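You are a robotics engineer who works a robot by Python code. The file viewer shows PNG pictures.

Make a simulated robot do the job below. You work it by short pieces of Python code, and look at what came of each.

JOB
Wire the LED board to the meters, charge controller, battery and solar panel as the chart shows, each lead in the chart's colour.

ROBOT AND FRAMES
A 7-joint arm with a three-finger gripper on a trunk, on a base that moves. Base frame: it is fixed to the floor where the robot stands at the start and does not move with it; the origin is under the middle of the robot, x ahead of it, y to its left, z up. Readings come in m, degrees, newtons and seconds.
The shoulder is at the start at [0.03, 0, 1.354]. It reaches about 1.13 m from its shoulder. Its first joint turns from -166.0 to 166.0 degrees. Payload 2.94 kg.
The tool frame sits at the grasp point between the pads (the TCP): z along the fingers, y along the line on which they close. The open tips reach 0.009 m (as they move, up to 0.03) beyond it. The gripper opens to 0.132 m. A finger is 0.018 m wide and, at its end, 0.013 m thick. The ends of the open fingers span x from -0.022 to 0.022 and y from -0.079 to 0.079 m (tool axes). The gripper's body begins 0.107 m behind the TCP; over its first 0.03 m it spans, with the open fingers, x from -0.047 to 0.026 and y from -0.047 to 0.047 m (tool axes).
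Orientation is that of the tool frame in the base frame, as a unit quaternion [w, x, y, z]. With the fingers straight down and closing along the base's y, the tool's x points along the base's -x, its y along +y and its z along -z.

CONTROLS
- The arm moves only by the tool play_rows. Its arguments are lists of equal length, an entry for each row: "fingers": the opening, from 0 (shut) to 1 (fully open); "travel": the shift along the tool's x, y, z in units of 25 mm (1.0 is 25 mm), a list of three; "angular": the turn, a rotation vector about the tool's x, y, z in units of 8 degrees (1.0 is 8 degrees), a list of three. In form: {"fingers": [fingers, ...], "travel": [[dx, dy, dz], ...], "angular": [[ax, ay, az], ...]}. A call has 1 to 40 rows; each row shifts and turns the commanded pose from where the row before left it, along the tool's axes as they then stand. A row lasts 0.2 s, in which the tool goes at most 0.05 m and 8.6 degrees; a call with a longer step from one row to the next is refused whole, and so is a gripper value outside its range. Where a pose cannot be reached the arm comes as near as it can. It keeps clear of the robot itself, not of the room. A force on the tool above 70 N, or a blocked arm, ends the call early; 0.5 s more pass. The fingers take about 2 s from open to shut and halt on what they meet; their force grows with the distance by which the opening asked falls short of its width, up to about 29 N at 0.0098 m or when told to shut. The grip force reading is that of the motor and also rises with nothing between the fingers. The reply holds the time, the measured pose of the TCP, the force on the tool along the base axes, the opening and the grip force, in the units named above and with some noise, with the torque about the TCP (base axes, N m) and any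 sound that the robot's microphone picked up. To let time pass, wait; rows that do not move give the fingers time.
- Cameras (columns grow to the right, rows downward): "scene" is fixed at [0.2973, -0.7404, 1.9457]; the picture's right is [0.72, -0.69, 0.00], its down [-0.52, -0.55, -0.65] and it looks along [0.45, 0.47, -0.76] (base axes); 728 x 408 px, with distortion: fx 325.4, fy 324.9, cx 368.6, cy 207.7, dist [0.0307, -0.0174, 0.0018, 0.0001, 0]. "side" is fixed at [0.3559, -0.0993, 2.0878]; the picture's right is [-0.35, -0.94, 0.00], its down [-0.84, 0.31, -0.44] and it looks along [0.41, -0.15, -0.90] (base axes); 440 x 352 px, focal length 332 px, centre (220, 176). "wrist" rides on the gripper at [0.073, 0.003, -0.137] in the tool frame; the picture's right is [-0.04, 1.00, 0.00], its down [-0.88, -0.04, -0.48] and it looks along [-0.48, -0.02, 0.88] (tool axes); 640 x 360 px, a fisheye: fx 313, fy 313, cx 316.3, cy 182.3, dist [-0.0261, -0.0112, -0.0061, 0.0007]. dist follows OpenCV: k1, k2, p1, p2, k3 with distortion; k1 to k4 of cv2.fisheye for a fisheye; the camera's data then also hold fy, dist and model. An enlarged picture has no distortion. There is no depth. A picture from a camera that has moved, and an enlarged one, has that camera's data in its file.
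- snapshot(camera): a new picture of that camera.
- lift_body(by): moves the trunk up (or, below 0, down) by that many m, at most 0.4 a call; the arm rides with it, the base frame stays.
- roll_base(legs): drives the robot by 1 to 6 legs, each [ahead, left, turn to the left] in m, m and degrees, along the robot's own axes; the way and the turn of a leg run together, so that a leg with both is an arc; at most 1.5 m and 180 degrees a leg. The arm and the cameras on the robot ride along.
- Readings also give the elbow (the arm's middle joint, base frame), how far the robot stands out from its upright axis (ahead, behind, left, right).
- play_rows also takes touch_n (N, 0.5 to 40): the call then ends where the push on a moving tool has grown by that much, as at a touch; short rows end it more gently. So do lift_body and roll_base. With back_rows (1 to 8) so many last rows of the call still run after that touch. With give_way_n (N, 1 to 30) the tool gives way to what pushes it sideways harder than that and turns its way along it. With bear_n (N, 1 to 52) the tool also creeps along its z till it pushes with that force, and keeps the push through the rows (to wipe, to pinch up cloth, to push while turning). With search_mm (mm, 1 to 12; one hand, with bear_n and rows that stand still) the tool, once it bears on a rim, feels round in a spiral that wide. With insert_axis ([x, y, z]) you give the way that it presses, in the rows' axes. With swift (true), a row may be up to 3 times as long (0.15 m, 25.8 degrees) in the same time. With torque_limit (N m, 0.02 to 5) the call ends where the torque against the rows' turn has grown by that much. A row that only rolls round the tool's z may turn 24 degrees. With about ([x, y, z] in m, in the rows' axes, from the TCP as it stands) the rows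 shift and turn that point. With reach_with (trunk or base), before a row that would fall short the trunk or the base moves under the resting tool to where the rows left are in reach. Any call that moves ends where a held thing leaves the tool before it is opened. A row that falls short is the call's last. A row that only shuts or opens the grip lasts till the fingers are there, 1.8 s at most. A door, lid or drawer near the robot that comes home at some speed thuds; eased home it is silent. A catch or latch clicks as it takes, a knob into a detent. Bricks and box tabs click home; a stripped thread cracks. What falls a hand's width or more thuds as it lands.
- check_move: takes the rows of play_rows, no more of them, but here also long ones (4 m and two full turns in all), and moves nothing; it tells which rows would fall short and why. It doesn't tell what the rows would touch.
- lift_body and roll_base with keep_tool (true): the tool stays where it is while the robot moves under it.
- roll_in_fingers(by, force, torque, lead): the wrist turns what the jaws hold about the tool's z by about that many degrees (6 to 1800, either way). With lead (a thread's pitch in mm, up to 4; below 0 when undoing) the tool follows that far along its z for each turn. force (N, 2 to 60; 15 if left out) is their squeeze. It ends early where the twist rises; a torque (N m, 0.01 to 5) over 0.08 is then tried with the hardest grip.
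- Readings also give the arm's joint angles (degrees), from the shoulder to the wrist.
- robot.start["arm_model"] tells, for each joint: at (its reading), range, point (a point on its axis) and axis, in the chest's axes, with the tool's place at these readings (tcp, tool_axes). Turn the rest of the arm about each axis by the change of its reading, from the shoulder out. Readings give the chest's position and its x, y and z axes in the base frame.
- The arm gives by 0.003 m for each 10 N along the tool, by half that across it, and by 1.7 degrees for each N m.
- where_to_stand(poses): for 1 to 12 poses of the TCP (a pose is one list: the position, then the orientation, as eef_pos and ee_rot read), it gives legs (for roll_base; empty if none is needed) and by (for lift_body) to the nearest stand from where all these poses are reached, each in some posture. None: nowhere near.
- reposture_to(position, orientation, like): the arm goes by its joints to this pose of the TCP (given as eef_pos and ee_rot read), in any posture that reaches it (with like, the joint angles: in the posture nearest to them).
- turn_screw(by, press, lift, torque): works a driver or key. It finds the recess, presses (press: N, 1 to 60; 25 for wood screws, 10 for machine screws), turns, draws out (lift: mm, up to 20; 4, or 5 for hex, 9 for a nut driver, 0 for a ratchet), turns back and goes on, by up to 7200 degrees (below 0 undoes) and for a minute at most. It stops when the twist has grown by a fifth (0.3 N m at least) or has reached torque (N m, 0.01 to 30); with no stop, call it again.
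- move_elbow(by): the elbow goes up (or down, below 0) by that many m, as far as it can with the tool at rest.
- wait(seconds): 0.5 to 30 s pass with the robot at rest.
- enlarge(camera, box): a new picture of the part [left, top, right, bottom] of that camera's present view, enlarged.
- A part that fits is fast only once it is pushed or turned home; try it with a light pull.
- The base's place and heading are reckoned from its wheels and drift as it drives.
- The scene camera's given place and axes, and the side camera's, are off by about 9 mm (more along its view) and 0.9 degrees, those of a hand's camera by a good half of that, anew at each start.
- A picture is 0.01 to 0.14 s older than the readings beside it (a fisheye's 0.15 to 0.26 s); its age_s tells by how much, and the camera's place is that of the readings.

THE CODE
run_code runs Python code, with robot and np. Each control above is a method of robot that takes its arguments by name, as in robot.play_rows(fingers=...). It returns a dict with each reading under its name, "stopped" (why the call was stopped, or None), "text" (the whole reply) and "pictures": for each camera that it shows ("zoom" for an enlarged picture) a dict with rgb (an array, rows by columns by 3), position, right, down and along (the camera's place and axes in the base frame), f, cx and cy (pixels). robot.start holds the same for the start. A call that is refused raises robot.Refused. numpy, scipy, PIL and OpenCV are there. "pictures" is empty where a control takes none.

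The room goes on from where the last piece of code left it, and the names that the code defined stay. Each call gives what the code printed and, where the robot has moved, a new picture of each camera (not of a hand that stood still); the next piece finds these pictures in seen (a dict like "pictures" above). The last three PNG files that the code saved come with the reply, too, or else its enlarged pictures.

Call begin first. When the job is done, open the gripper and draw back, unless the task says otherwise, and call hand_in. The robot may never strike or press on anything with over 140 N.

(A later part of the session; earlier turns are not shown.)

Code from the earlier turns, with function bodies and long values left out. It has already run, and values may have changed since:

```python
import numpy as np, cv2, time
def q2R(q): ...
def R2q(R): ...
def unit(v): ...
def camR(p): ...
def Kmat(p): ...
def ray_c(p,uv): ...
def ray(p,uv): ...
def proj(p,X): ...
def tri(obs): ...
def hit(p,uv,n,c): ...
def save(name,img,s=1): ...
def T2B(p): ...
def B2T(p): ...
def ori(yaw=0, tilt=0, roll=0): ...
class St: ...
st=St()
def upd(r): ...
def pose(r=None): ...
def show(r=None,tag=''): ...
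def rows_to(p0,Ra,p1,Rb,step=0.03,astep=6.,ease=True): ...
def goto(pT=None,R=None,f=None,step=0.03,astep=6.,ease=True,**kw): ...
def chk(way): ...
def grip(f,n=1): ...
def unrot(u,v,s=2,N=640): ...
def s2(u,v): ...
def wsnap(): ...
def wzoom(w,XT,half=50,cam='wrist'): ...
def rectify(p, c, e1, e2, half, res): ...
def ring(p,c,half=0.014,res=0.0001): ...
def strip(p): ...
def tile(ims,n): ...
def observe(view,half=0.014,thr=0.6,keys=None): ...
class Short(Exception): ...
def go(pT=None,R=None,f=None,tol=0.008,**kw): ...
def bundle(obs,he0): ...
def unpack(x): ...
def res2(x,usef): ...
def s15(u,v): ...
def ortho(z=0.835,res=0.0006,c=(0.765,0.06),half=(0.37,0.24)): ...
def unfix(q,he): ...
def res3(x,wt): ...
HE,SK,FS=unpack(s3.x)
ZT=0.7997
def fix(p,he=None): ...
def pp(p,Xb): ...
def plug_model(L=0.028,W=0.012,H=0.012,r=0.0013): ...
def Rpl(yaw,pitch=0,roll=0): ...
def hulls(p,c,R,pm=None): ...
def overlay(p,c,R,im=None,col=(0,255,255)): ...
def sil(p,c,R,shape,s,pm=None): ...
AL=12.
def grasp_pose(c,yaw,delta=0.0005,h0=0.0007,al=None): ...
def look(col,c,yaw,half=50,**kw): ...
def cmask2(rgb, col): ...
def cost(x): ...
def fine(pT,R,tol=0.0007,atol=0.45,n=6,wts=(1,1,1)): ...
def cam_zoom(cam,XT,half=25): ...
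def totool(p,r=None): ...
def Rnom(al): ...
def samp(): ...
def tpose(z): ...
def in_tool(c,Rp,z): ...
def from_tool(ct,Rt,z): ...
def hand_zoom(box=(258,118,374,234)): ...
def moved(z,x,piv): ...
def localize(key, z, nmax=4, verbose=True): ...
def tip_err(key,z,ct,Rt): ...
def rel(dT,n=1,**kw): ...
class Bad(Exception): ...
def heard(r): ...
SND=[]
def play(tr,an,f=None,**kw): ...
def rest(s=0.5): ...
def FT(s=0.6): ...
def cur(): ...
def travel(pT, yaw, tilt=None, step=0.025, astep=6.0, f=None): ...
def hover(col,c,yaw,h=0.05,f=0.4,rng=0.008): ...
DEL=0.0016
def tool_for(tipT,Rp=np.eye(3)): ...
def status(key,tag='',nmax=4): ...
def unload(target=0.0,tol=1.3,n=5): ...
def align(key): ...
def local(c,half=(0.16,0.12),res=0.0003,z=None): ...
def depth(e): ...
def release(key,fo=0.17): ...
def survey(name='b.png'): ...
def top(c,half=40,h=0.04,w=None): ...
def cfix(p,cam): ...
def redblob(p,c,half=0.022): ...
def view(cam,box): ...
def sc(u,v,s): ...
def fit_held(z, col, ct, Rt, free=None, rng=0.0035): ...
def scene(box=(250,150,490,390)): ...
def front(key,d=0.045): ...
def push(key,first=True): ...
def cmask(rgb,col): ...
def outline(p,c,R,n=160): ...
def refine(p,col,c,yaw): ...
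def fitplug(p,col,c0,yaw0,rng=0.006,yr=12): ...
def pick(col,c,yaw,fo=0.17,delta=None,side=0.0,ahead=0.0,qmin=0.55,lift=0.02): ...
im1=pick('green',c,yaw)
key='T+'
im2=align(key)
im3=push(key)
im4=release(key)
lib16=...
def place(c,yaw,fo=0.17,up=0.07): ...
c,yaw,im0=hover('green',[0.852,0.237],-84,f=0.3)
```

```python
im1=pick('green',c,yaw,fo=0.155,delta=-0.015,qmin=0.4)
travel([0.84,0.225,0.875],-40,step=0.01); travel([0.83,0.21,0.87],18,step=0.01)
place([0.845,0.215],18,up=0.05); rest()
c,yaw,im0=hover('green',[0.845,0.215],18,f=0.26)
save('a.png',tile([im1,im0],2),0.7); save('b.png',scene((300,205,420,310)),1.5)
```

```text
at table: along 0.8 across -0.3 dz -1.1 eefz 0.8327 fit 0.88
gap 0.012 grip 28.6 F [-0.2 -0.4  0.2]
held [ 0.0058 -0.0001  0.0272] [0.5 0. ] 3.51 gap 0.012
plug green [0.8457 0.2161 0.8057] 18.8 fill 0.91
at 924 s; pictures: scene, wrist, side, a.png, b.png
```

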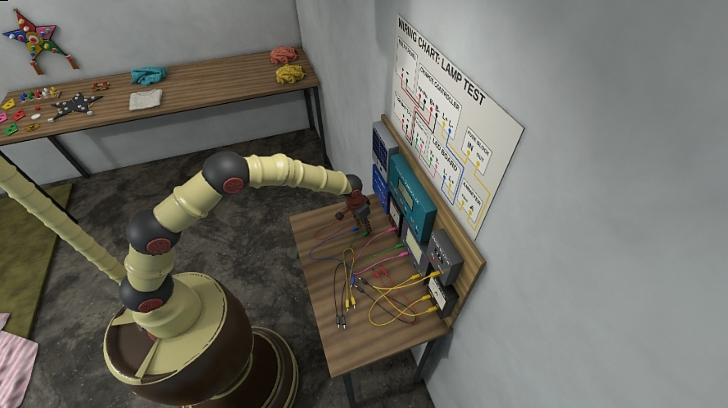

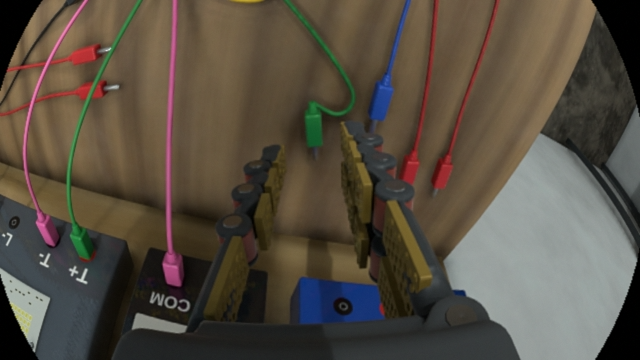

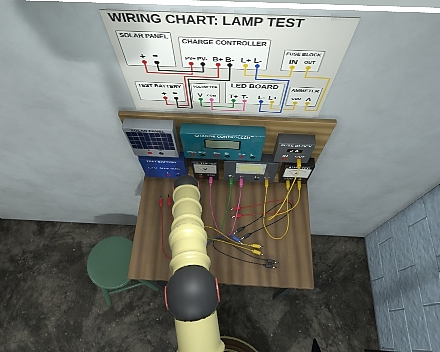

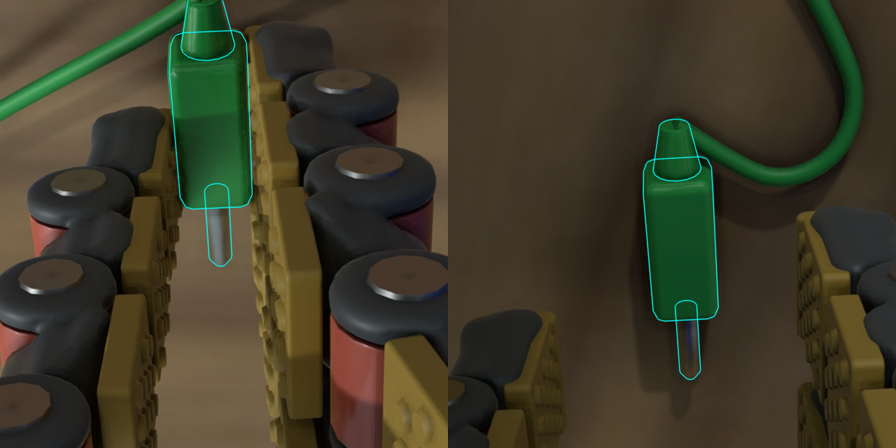

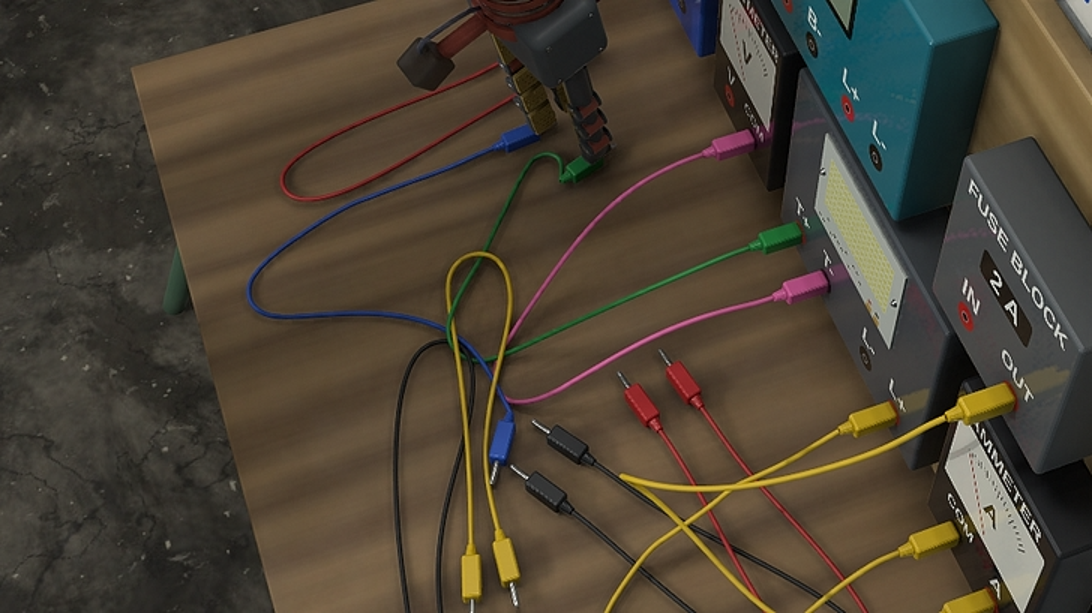

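```python
def sweep_in(c,yaw,ahead=0.03,fo=0.16,extra=0.004):
    p,R=grasp_pose(c,yaw,DEL); fw=np.array([np.cos(np.radians(yaw)),np.sin(np.radians(yaw)),0])
    grip(fo); travel(p+fw*ahead+[0,0,0.03],yaw,step=0.012); travel(p+fw*ahead+[0,0,0.007],yaw,step=0.008)
    r=rel([0,0,-0.012],10,touch_n=2.5); show(); rel([0,0,0.001]); a=hand_zoom((240,60,400,220))['rgb']
    r=rel(-fw*(ahead+extra),10,touch_n=4); rest(); show(); b=hand_zoom((240,60,400,220))['rgb']
    return a,b
a,b=sweep_in(c,yaw); save('a.png',tile([a,b],2))
```

```text
t 930.2 pT [0.8592 0.2216 0.8324] yaw/roll/tilt [18.7  0.3 12.3] FT [ 0.5  0.3 -0.2] gap 0.0211 grip 0.0 stop stopped in row 8: the force on the tool changed by as much as was asked; the commanded pose now lies on the row's line, as far along as the tool got
 t 933.6 pT [0.8278 0.2103 0.834 ] yaw/roll/tilt [18.8  0.3 12.2] FT [-0.8  0.9 -0.4] gap 0.0211 grip 0.0 stop None
at 934 s; pictures: scene, wrist, side, a.png
```

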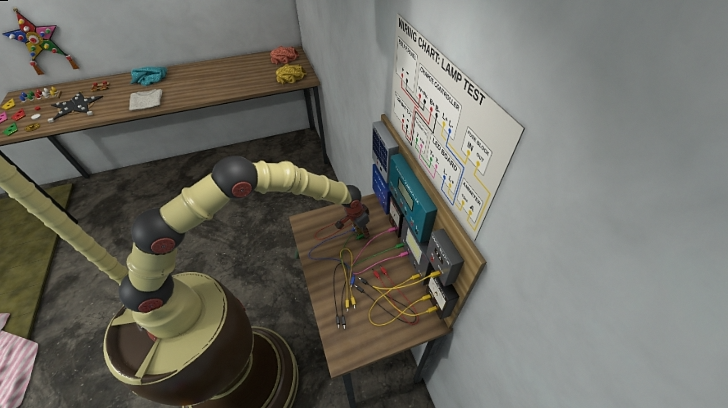

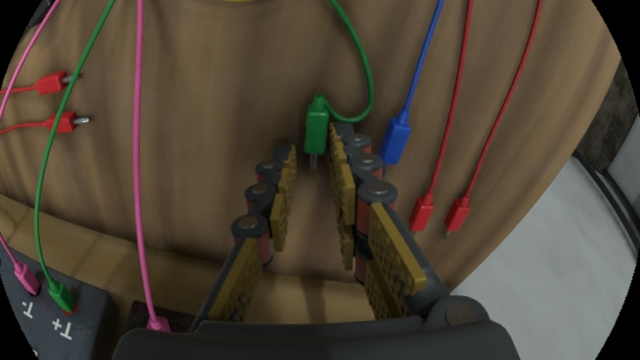

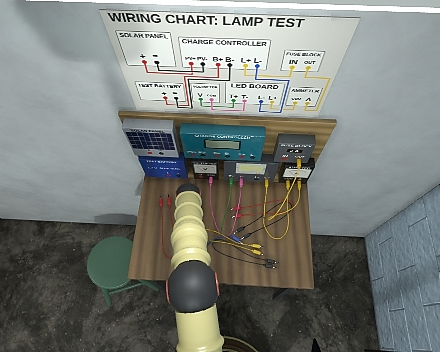

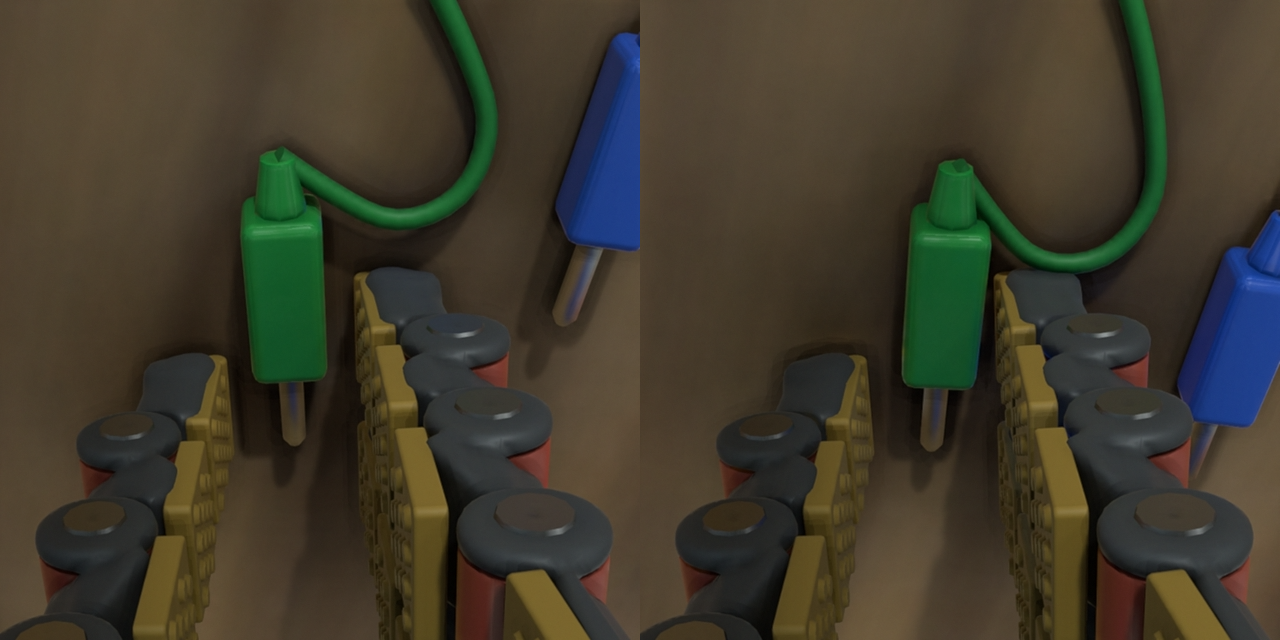

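```python
rel([0,0,0.03],3); travel([0.82,0.21,0.89],12,-10,f=0.26); rest()
c,yaw,z=look('green',[0.813,0.206,0],12,rng=0.008); im0=overlay(z,c,Rpl(yaw))
def temp_grip(c,yaw,al=-10,fo=0.16,off=0.0):
    R=ori(yaw,al); fw=np.array([np.cos(np.radians(yaw)),np.sin(np.radians(yaw)),0])
    p=np.array([c[0],c[1],0])+fw*off-B2T(R@np.array([0,0,0.0295])); p[2]=ZT+0.0007+0.022*abs(np.sin(np.radians(al)))+0.0295*np.cos(np.radians(al))
    grip(fo); travel(p+[0,0,0.02],yaw,al,step=0.012); travel(p+[0,0,0.006],yaw,al,step=0.006)
    r=rel([0,0,-0.011],10,touch_n=2.5); show(); print('expected z',p[2])
    a=hand_zoom((240,80,400,240))['rgb']; r=grip(0.0); show(); b=hand_zoom((240,80,400,240))['rgb']
    return p,a,b
p,a,b=temp_grip(c,yaw,off=0.002)
travel(p+[0,0,0.03],yaw,-10,step=0.008); rest(); cc=hand_zoom((220,20,420,220))['rgb']
travel([0.865,0.225,0.88],22,-5,step=0.008); rest(); show(); d=hand_zoom((220,20,420,220))['rgb']
save('a.png',tile([a,b,cc,d],2),0.8); save('b.png',scene((300,205,420,310)),1.5)
```

```text
plug green [0.8204 0.2143 0.8057] -0.5 fill 0.836
 t 942.9 pT [0.8271 0.2144 0.8329] yaw/roll/tilt [-0.9 -0.  -9.9] FT [ 0.2 -0.1  0.2] gap 0.0213 grip 0.1 stop stopped in row 7: the force on the tool changed by as much as was asked; the commanded pose now lies on the row's line, as far along as the tool got
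expected z 0.8332720886225327
 t 943.9 pT [0.8274 0.215  0.833 ] yaw/roll/tilt [ -0.9  -0.1 -10. ] FT [0.1 0.3 0. ] gap 0.0121 grip 29.0 stop None
 t 948.9 pT [0.8651 0.225  0.8794] yaw/roll/tilt [22.  -0.1 -5.2] FT [ 0.1  0.5 -0.4] gap 0.0121 grip 28.8 stop None
at 949 s; pictures: scene, wrist, side, a.png, b.png
```

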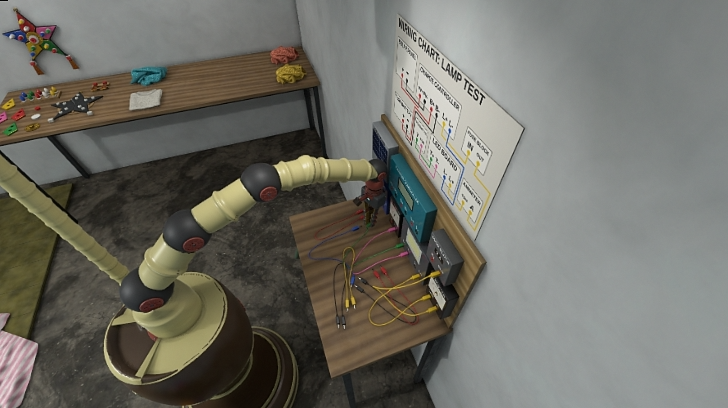

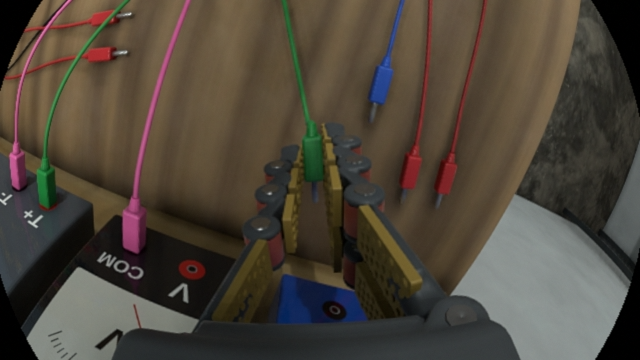

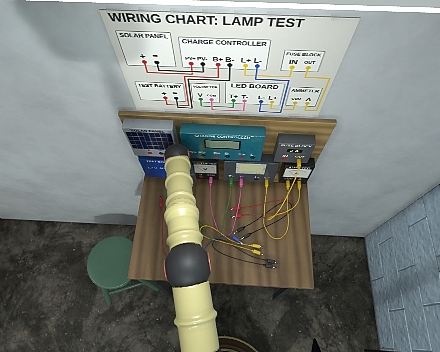

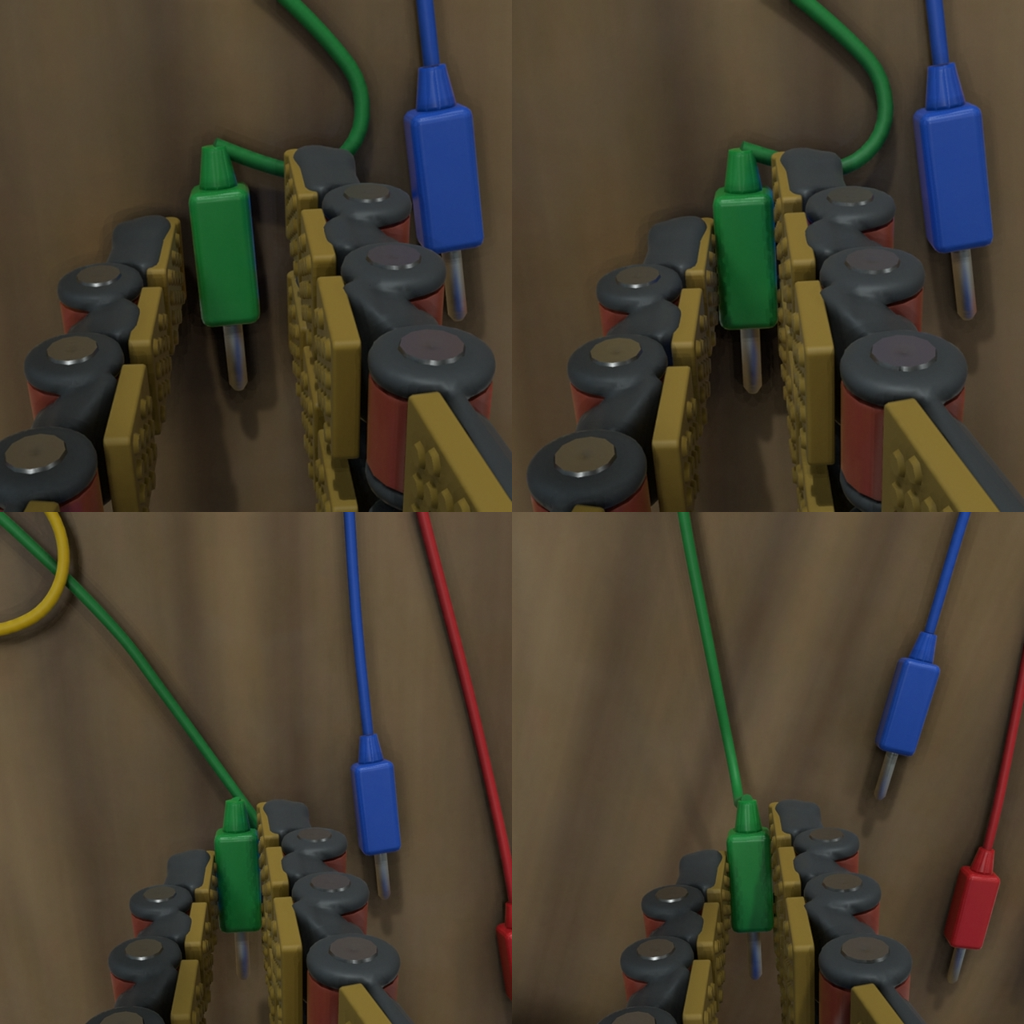

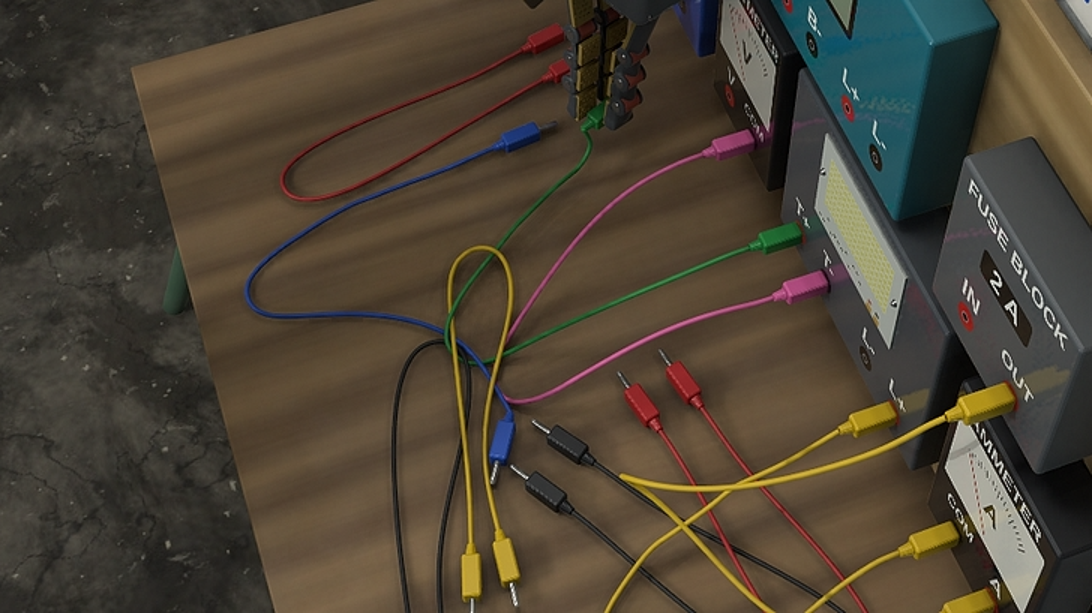

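```python
travel([0.835,0.205,0.885],30,-4,step=0.008); travel([0.845,0.215,0.86],32,-4,step=0.006); rest(); a=hand_zoom((220,20,420,220))['rgb']; sa=scene((335,215,385,255))
travel([0.862,0.228,0.842],32,-4,step=0.005); rest(); show(); b=hand_zoom((220,20,420,220))['rgb']; sb_=scene((335,215,385,255))
save('a.png',tile([a,b],2),0.8); save('b.png',tile([sa,sb_],2))
```

```text
t 955.7 pT [0.8601 0.2296 0.8421] yaw/roll/tilt [32.1  0.1 -3.9] FT [ 0.2  0.2 -0.5] gap 0.0121 grip 29.0 stop None
at 956 s; pictures: scene, wrist, side, a.png, b.png
```

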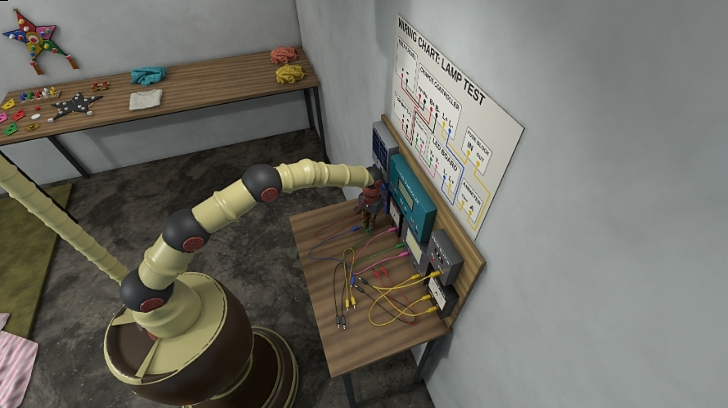

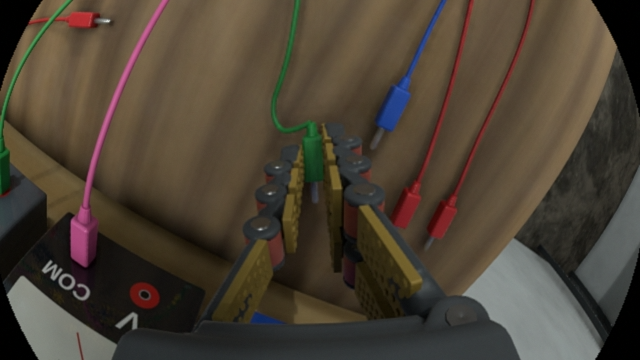

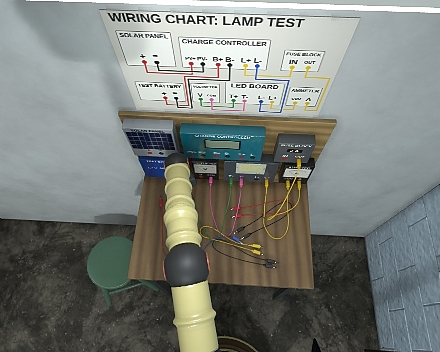

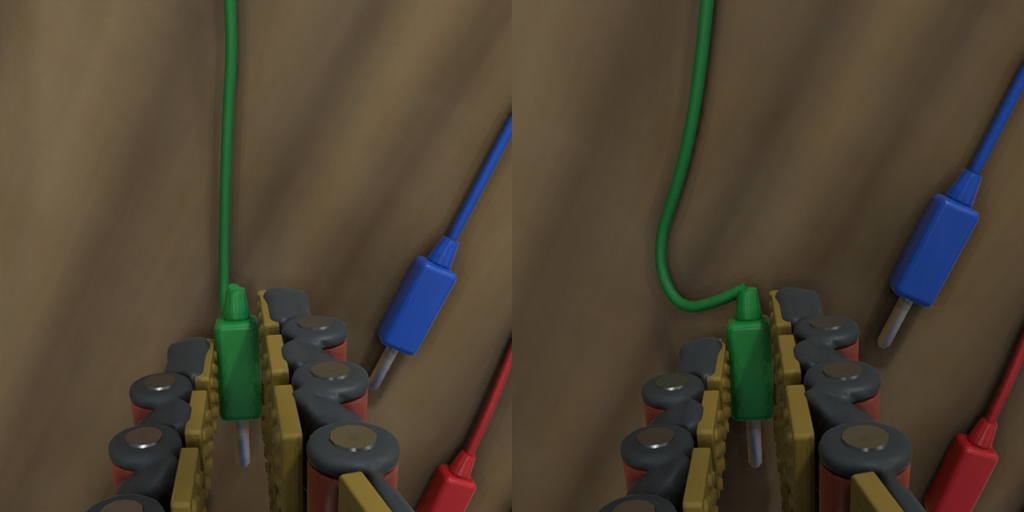

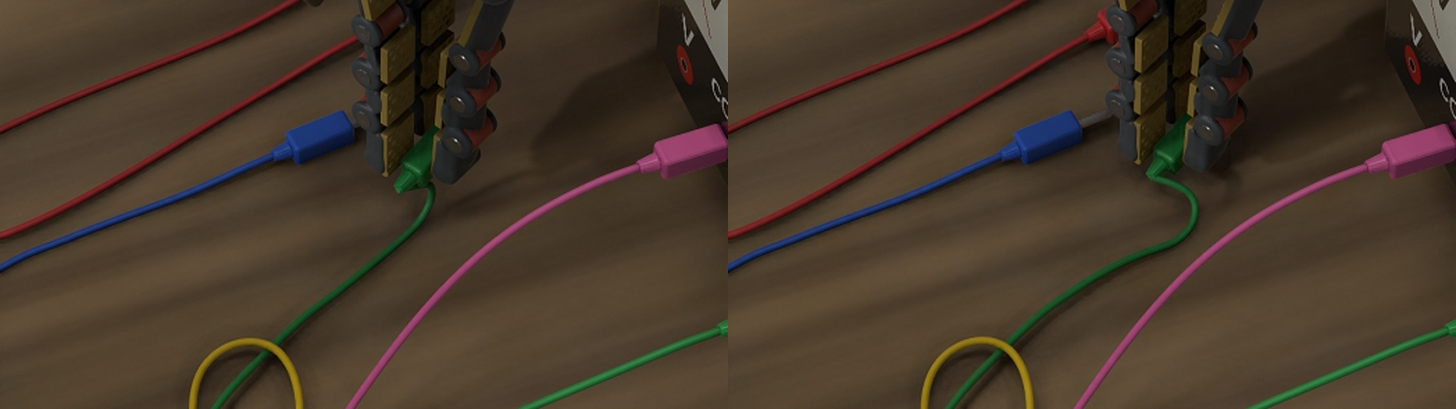

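```python
travel([0.866,0.222,0.840],55,-4,step=0.005,astep=3); r=rel([0,0,-0.012],10,touch_n=2); show(); grip(0.17); rel([0,0,0.02],3); rel([-0.02,0,0.03],3)
c,yaw,im0=hover('green',[0.866,0.222],55,f=0.26)
save('a.png',im0); save('b.png',scene((335,215,385,255)),1.5)
```

```text
t 960.0 pT [0.8663 0.2228 0.834 ] yaw/roll/tilt [55.1 -0.  -4.2] FT [-0.3 -0.3 -0.7] gap 0.0121 grip 29.0 stop stopped in row 7: the force on the tool changed by as much as was asked; the commanded pose now lies on the row's line, as far along as the tool got
plug green [0.8574 0.214  0.8057] 42.7 fill 0.808
at 966 s; pictures: scene, wrist, side, a.png, b.png
```

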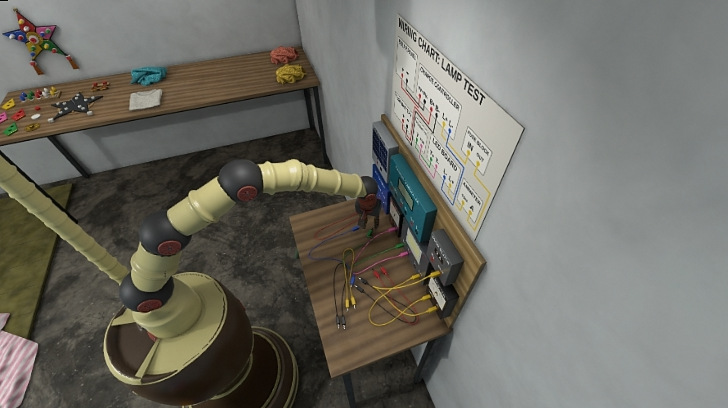

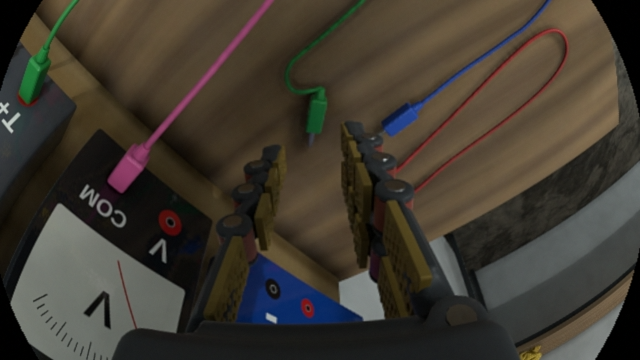

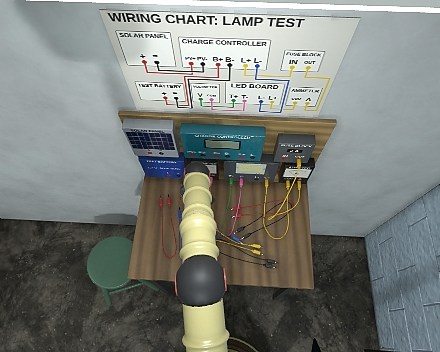

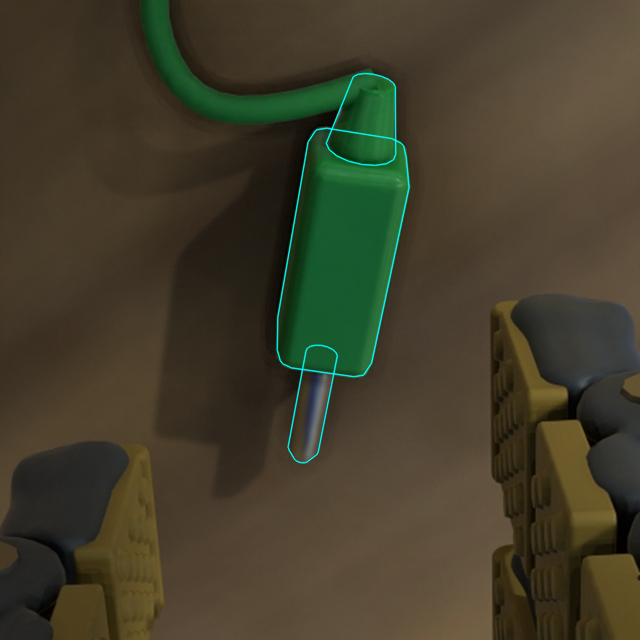

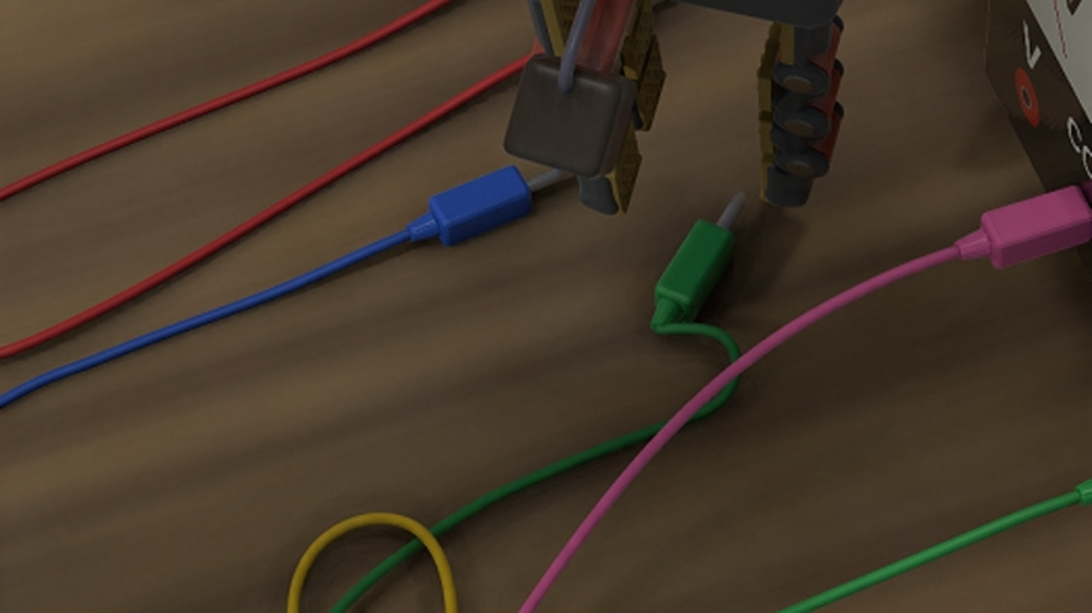

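```python
im1=pick('green',c,yaw,delta=0.001); key='V'
travel([0.84,0.20,0.93],20,step=0.012); travel(front(key),0,step=0.012); rest()
im2=align(key); im3=push(key); im4=release(key)
save('a.png',tile([im1,im2,im3,im4],2),0.7)
travel([0.80,0.15,1.05],0); om=survey(); save('c.png',scene((285,200,425,330)),1.7)
```

```text
at table: along -2.1 across -0.6 dz -0.4 eefz 0.8330 fit 0.95
at table: along -3.8 across -0.3 dz 0.1 eefz 0.8328 fit 0.94
at table: along -4.8 across 0.5 dz 0.4 eefz 0.8337 fit 0.95
gap 0.0121 grip 28.7 F [0.6 1.  0. ]
held [-0.0018 -0.0001  0.0286] [-2.2  0. ] 2.57 gap 0.0121
in hand [0.1 0. ] 2.04
far tip [-17.2   1.3   1.5] ang [-0.1  0.3  0.2] F [ 0.6  0.1 -0.8] Tq [ 0.01  0.   -0.04] gap 0.0121
near tip [-2.9 -1.9  0.5] ang [-0.1  0.2  0.2] F [0.3 0.1 0.4] Tq [-0.01 -0.02 -0.03] gap 0.0121
near tip [-4.2  0.6  0.4] ang [-0.1  0.1  0.2] F [-0.1  0.2 -0.4] Tq [-0.01  0.04  0.  ] gap 0.0121
near tip [-4.2 -0.   1.4] ang [-0.1  0.3  0.2] F [-0.3  0.2 -0.4] Tq [0. 0. 0.] gap 0.0121
near tip [-4.8  0.7  0.6] ang [-0.1  0.2  0.2] F [0.4 0.1 0.4] Tq [-0.02  0.01  0.01] gap 0.0121
near tip [-4.8 -0.1  0.6] ang [-0.1  0.2  0.2] F [ 0.2 -0.1 -0.8] Tq [0.02 0.01 0.  ] gap 0.0121
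enter tip [3.7 0.1 1. ] ang [-0.1  0.4  0.2] F [-1.9 -0.2  1.8] Tq [-0.02 -0.06 -0.04] gap 0.0121
seat tip [ 9.4 -0.1  1.1] ang [ 0.2 -1.3 -0. ] F [-29.9  -2.5   6.2] Tq [-0.03  0.5   0.15] gap 0.0121
depth 10.4
Traceback (most recent call last):
  File "code69", line 4, in <module>
    im2=align(key); im3=push(key); im4=release(key)
                        ~~~~^^^^^
Bad: no snap
at 1008 s; pictures: scene, wrist, side, a.png
```

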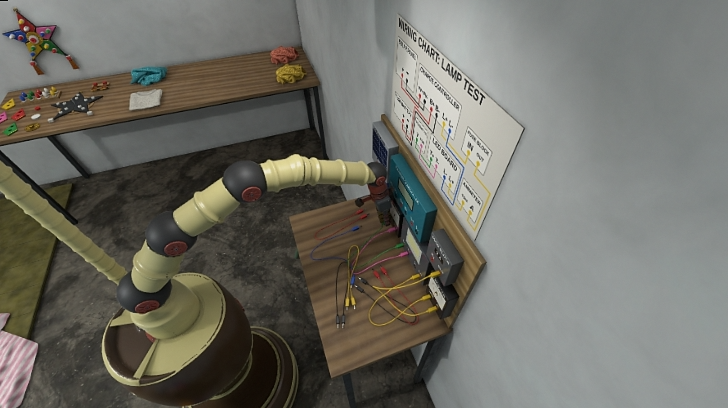

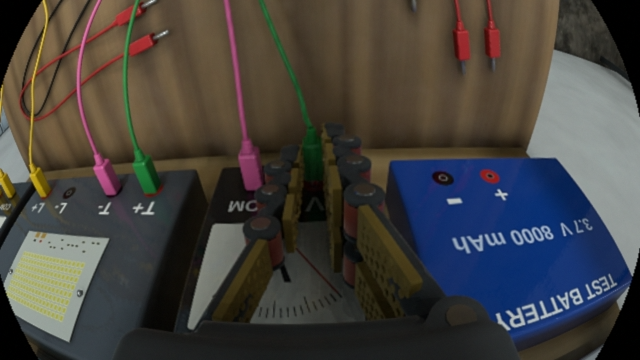

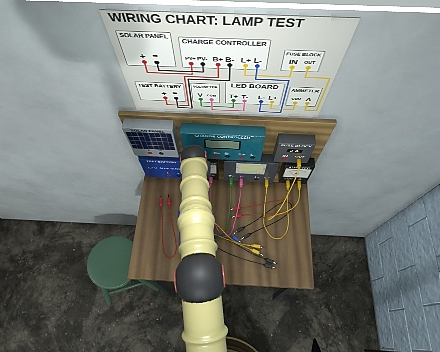

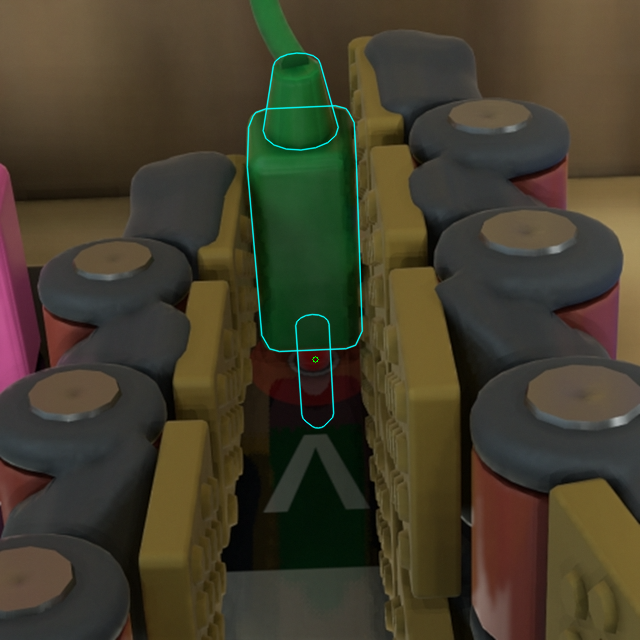

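```python
print(unload(-1.0,1.5)); e,F,im1=status(key,'eased')
grip(0.13); e,F,im2=status(key,'open')
z=st.z; ct2,_,x,q,im3=fit_held(z,'green',st.ct,st.Rt); print(x,q)
save('a.png',tile([im1,im2],2))
```

```text
[-1.533  2.494 -0.1  ]
eased tip [ 9.3 -0.   1.2] ang [0.2 0.  0.4] F [-0.3  4.2 -0.8] Tq [0.1  0.07 0.13] gap 0.0121
open tip [ 9.3 -1.5  1.5] ang [-0.3 -0.2  0.3] F [-1.4 -0.1  0.4] Tq [ 0.02  0.04 -0.01] gap 0.0172
[-0.5489  0.    ] 3.2612789154052733
at 1014 s; pictures: scene, wrist, side, a.png
```

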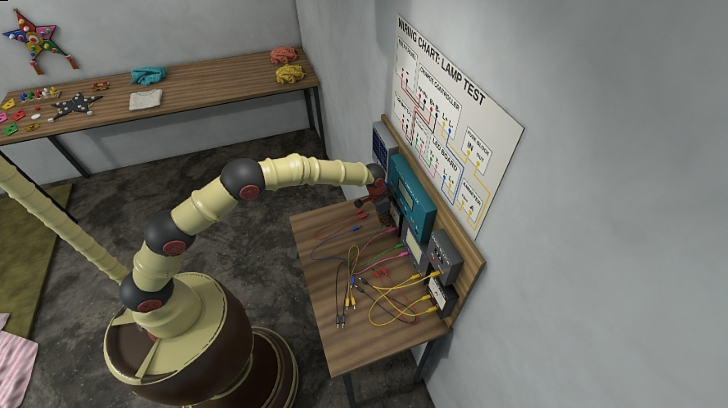

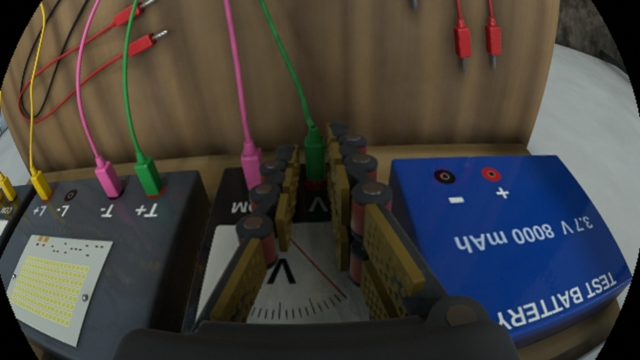

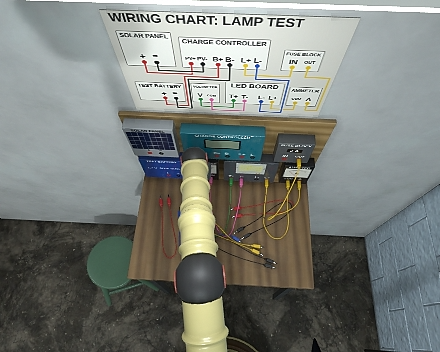

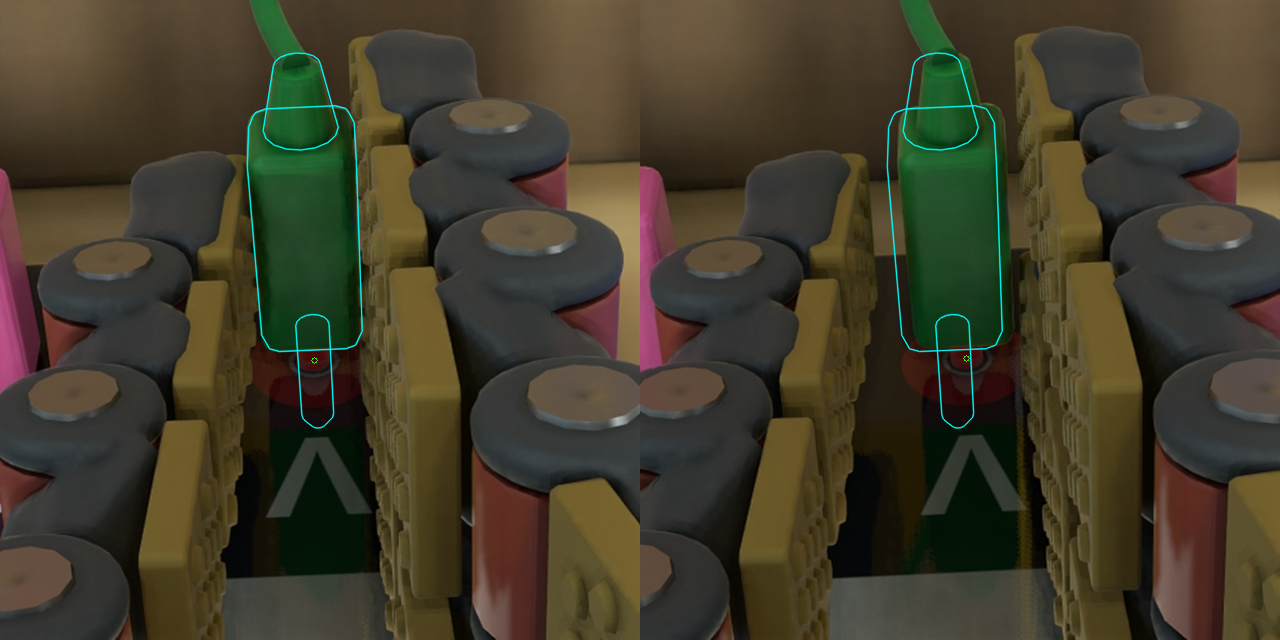

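```python
rel([-0.0085,0.0013,-0.0015],4); rest()
z=localize(key,hand_zoom()); ct,Rt=in_tool(SK[key]+[0.0103-0.030,0,0],np.eye(3),z); print(ct); im1=overlay(z,*from_tool(ct,Rt,z))
if -0.012<ct[0]<-0.0088 and abs(ct[1])<0.0015:
    grip(0.0); ct[1]=-0.0001; st.ct=ct; e,F,im2=status(key,'regrip')
    n0=len(SND)
    for i in range(10):
        if (len(SND)>n0 and F[0]<-13) or F[0]<-22: break
        r=rel([0.0025,F[1]*0.0001,F[2]*0.0001],3); F=FT()
    e,F,im3=status(key,'seat'); print(depth(e)); save('a.png',tile([im1,im2,im3],3),0.8)
else: save('a.png',im1)
```

```text
loc ['bat+', 'bat-', 'L-'] shift [ 0.  -0.4 -0.1] rms 0.03
[-0.0098 -0.0006  0.0318]
regrip tip [10.5 -0.2  0. ] ang [-0.2 -0.1  0.4] F [0.5 0.8 0.1] Tq [ 0.02 -0.02  0.04] gap 0.0119
   SOUND 1021.7 ['heard: snap']
seat tip [16.6 -0.1 -0. ] ang [-0.4 -0.7  0.1] F [-13.3  -2.8   2.3] Tq [-0.07  0.22 -0.08] gap 0.0119
0.016571004280728652
at 1024 s; pictures: scene, wrist, side, a.png
```

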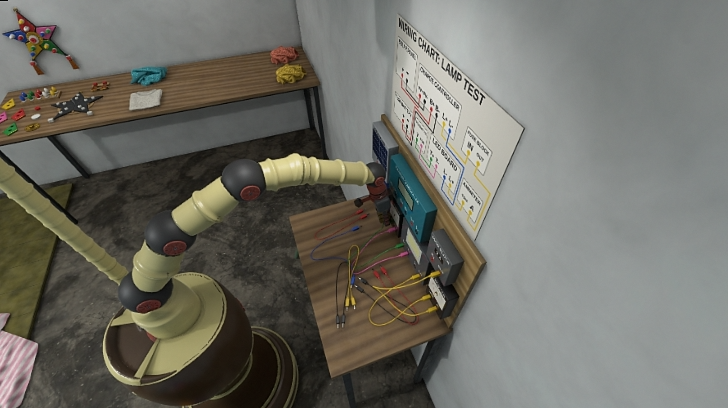

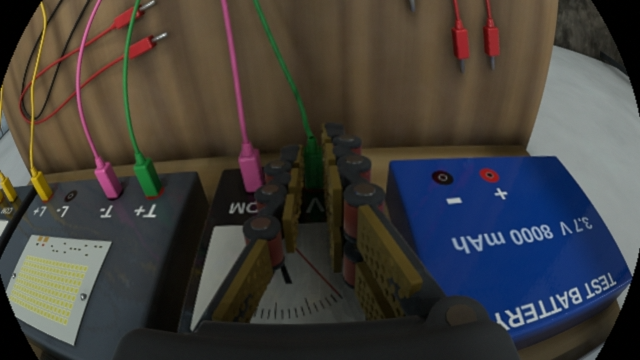

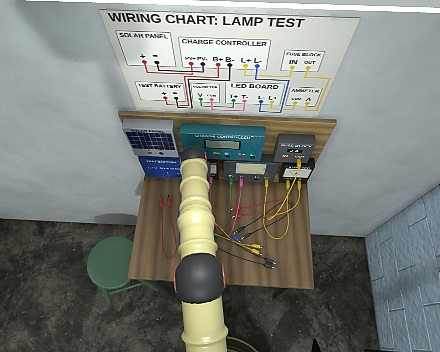

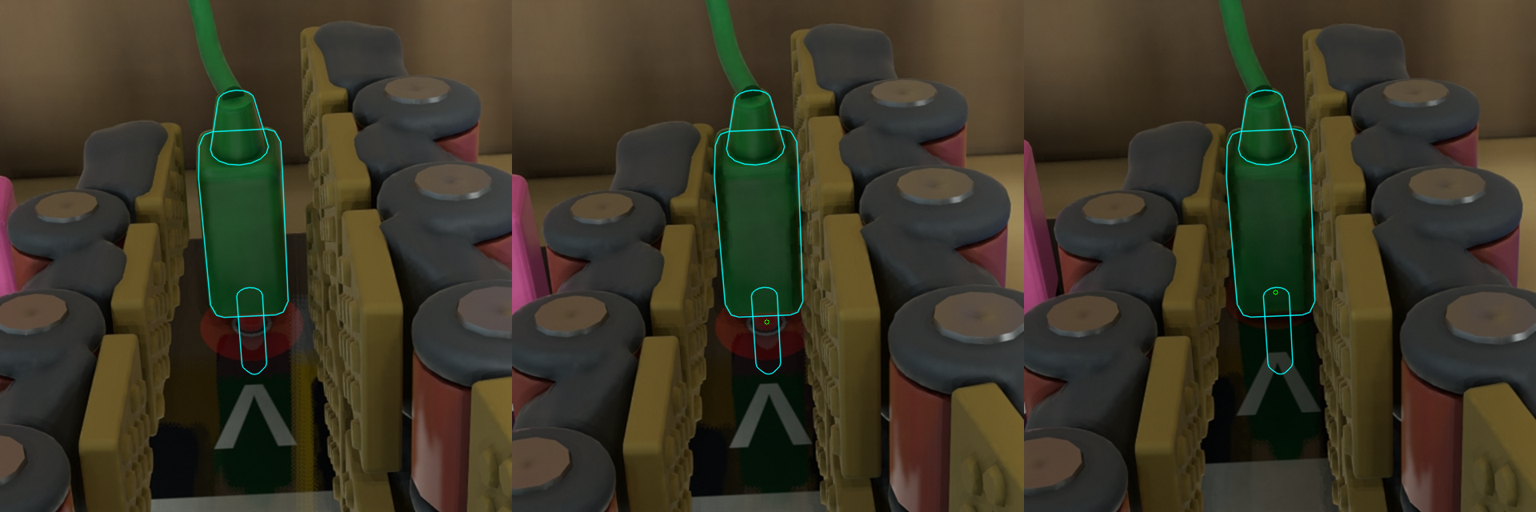

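```python
im4=release(key); save('a.png',im4,0.7)
travel([0.80,0.15,1.05],0); om=survey()
travel([0.74,0.07,1.03],0,-8,f=1.0); rest(); save('c.png',local([0.71,0.03],(0.17,0.12),0.00026))
```

```text
pull tip [16.8 -0.  -0.1] ang [-0.3  0.1  0.1] F [ 1.9 -1.8  1.1] Tq [-0.02 -0.03 -0.04] gap 0.0119
at 1045 s; pictures: scene, wrist, side, a.png, b.png, c.png
```

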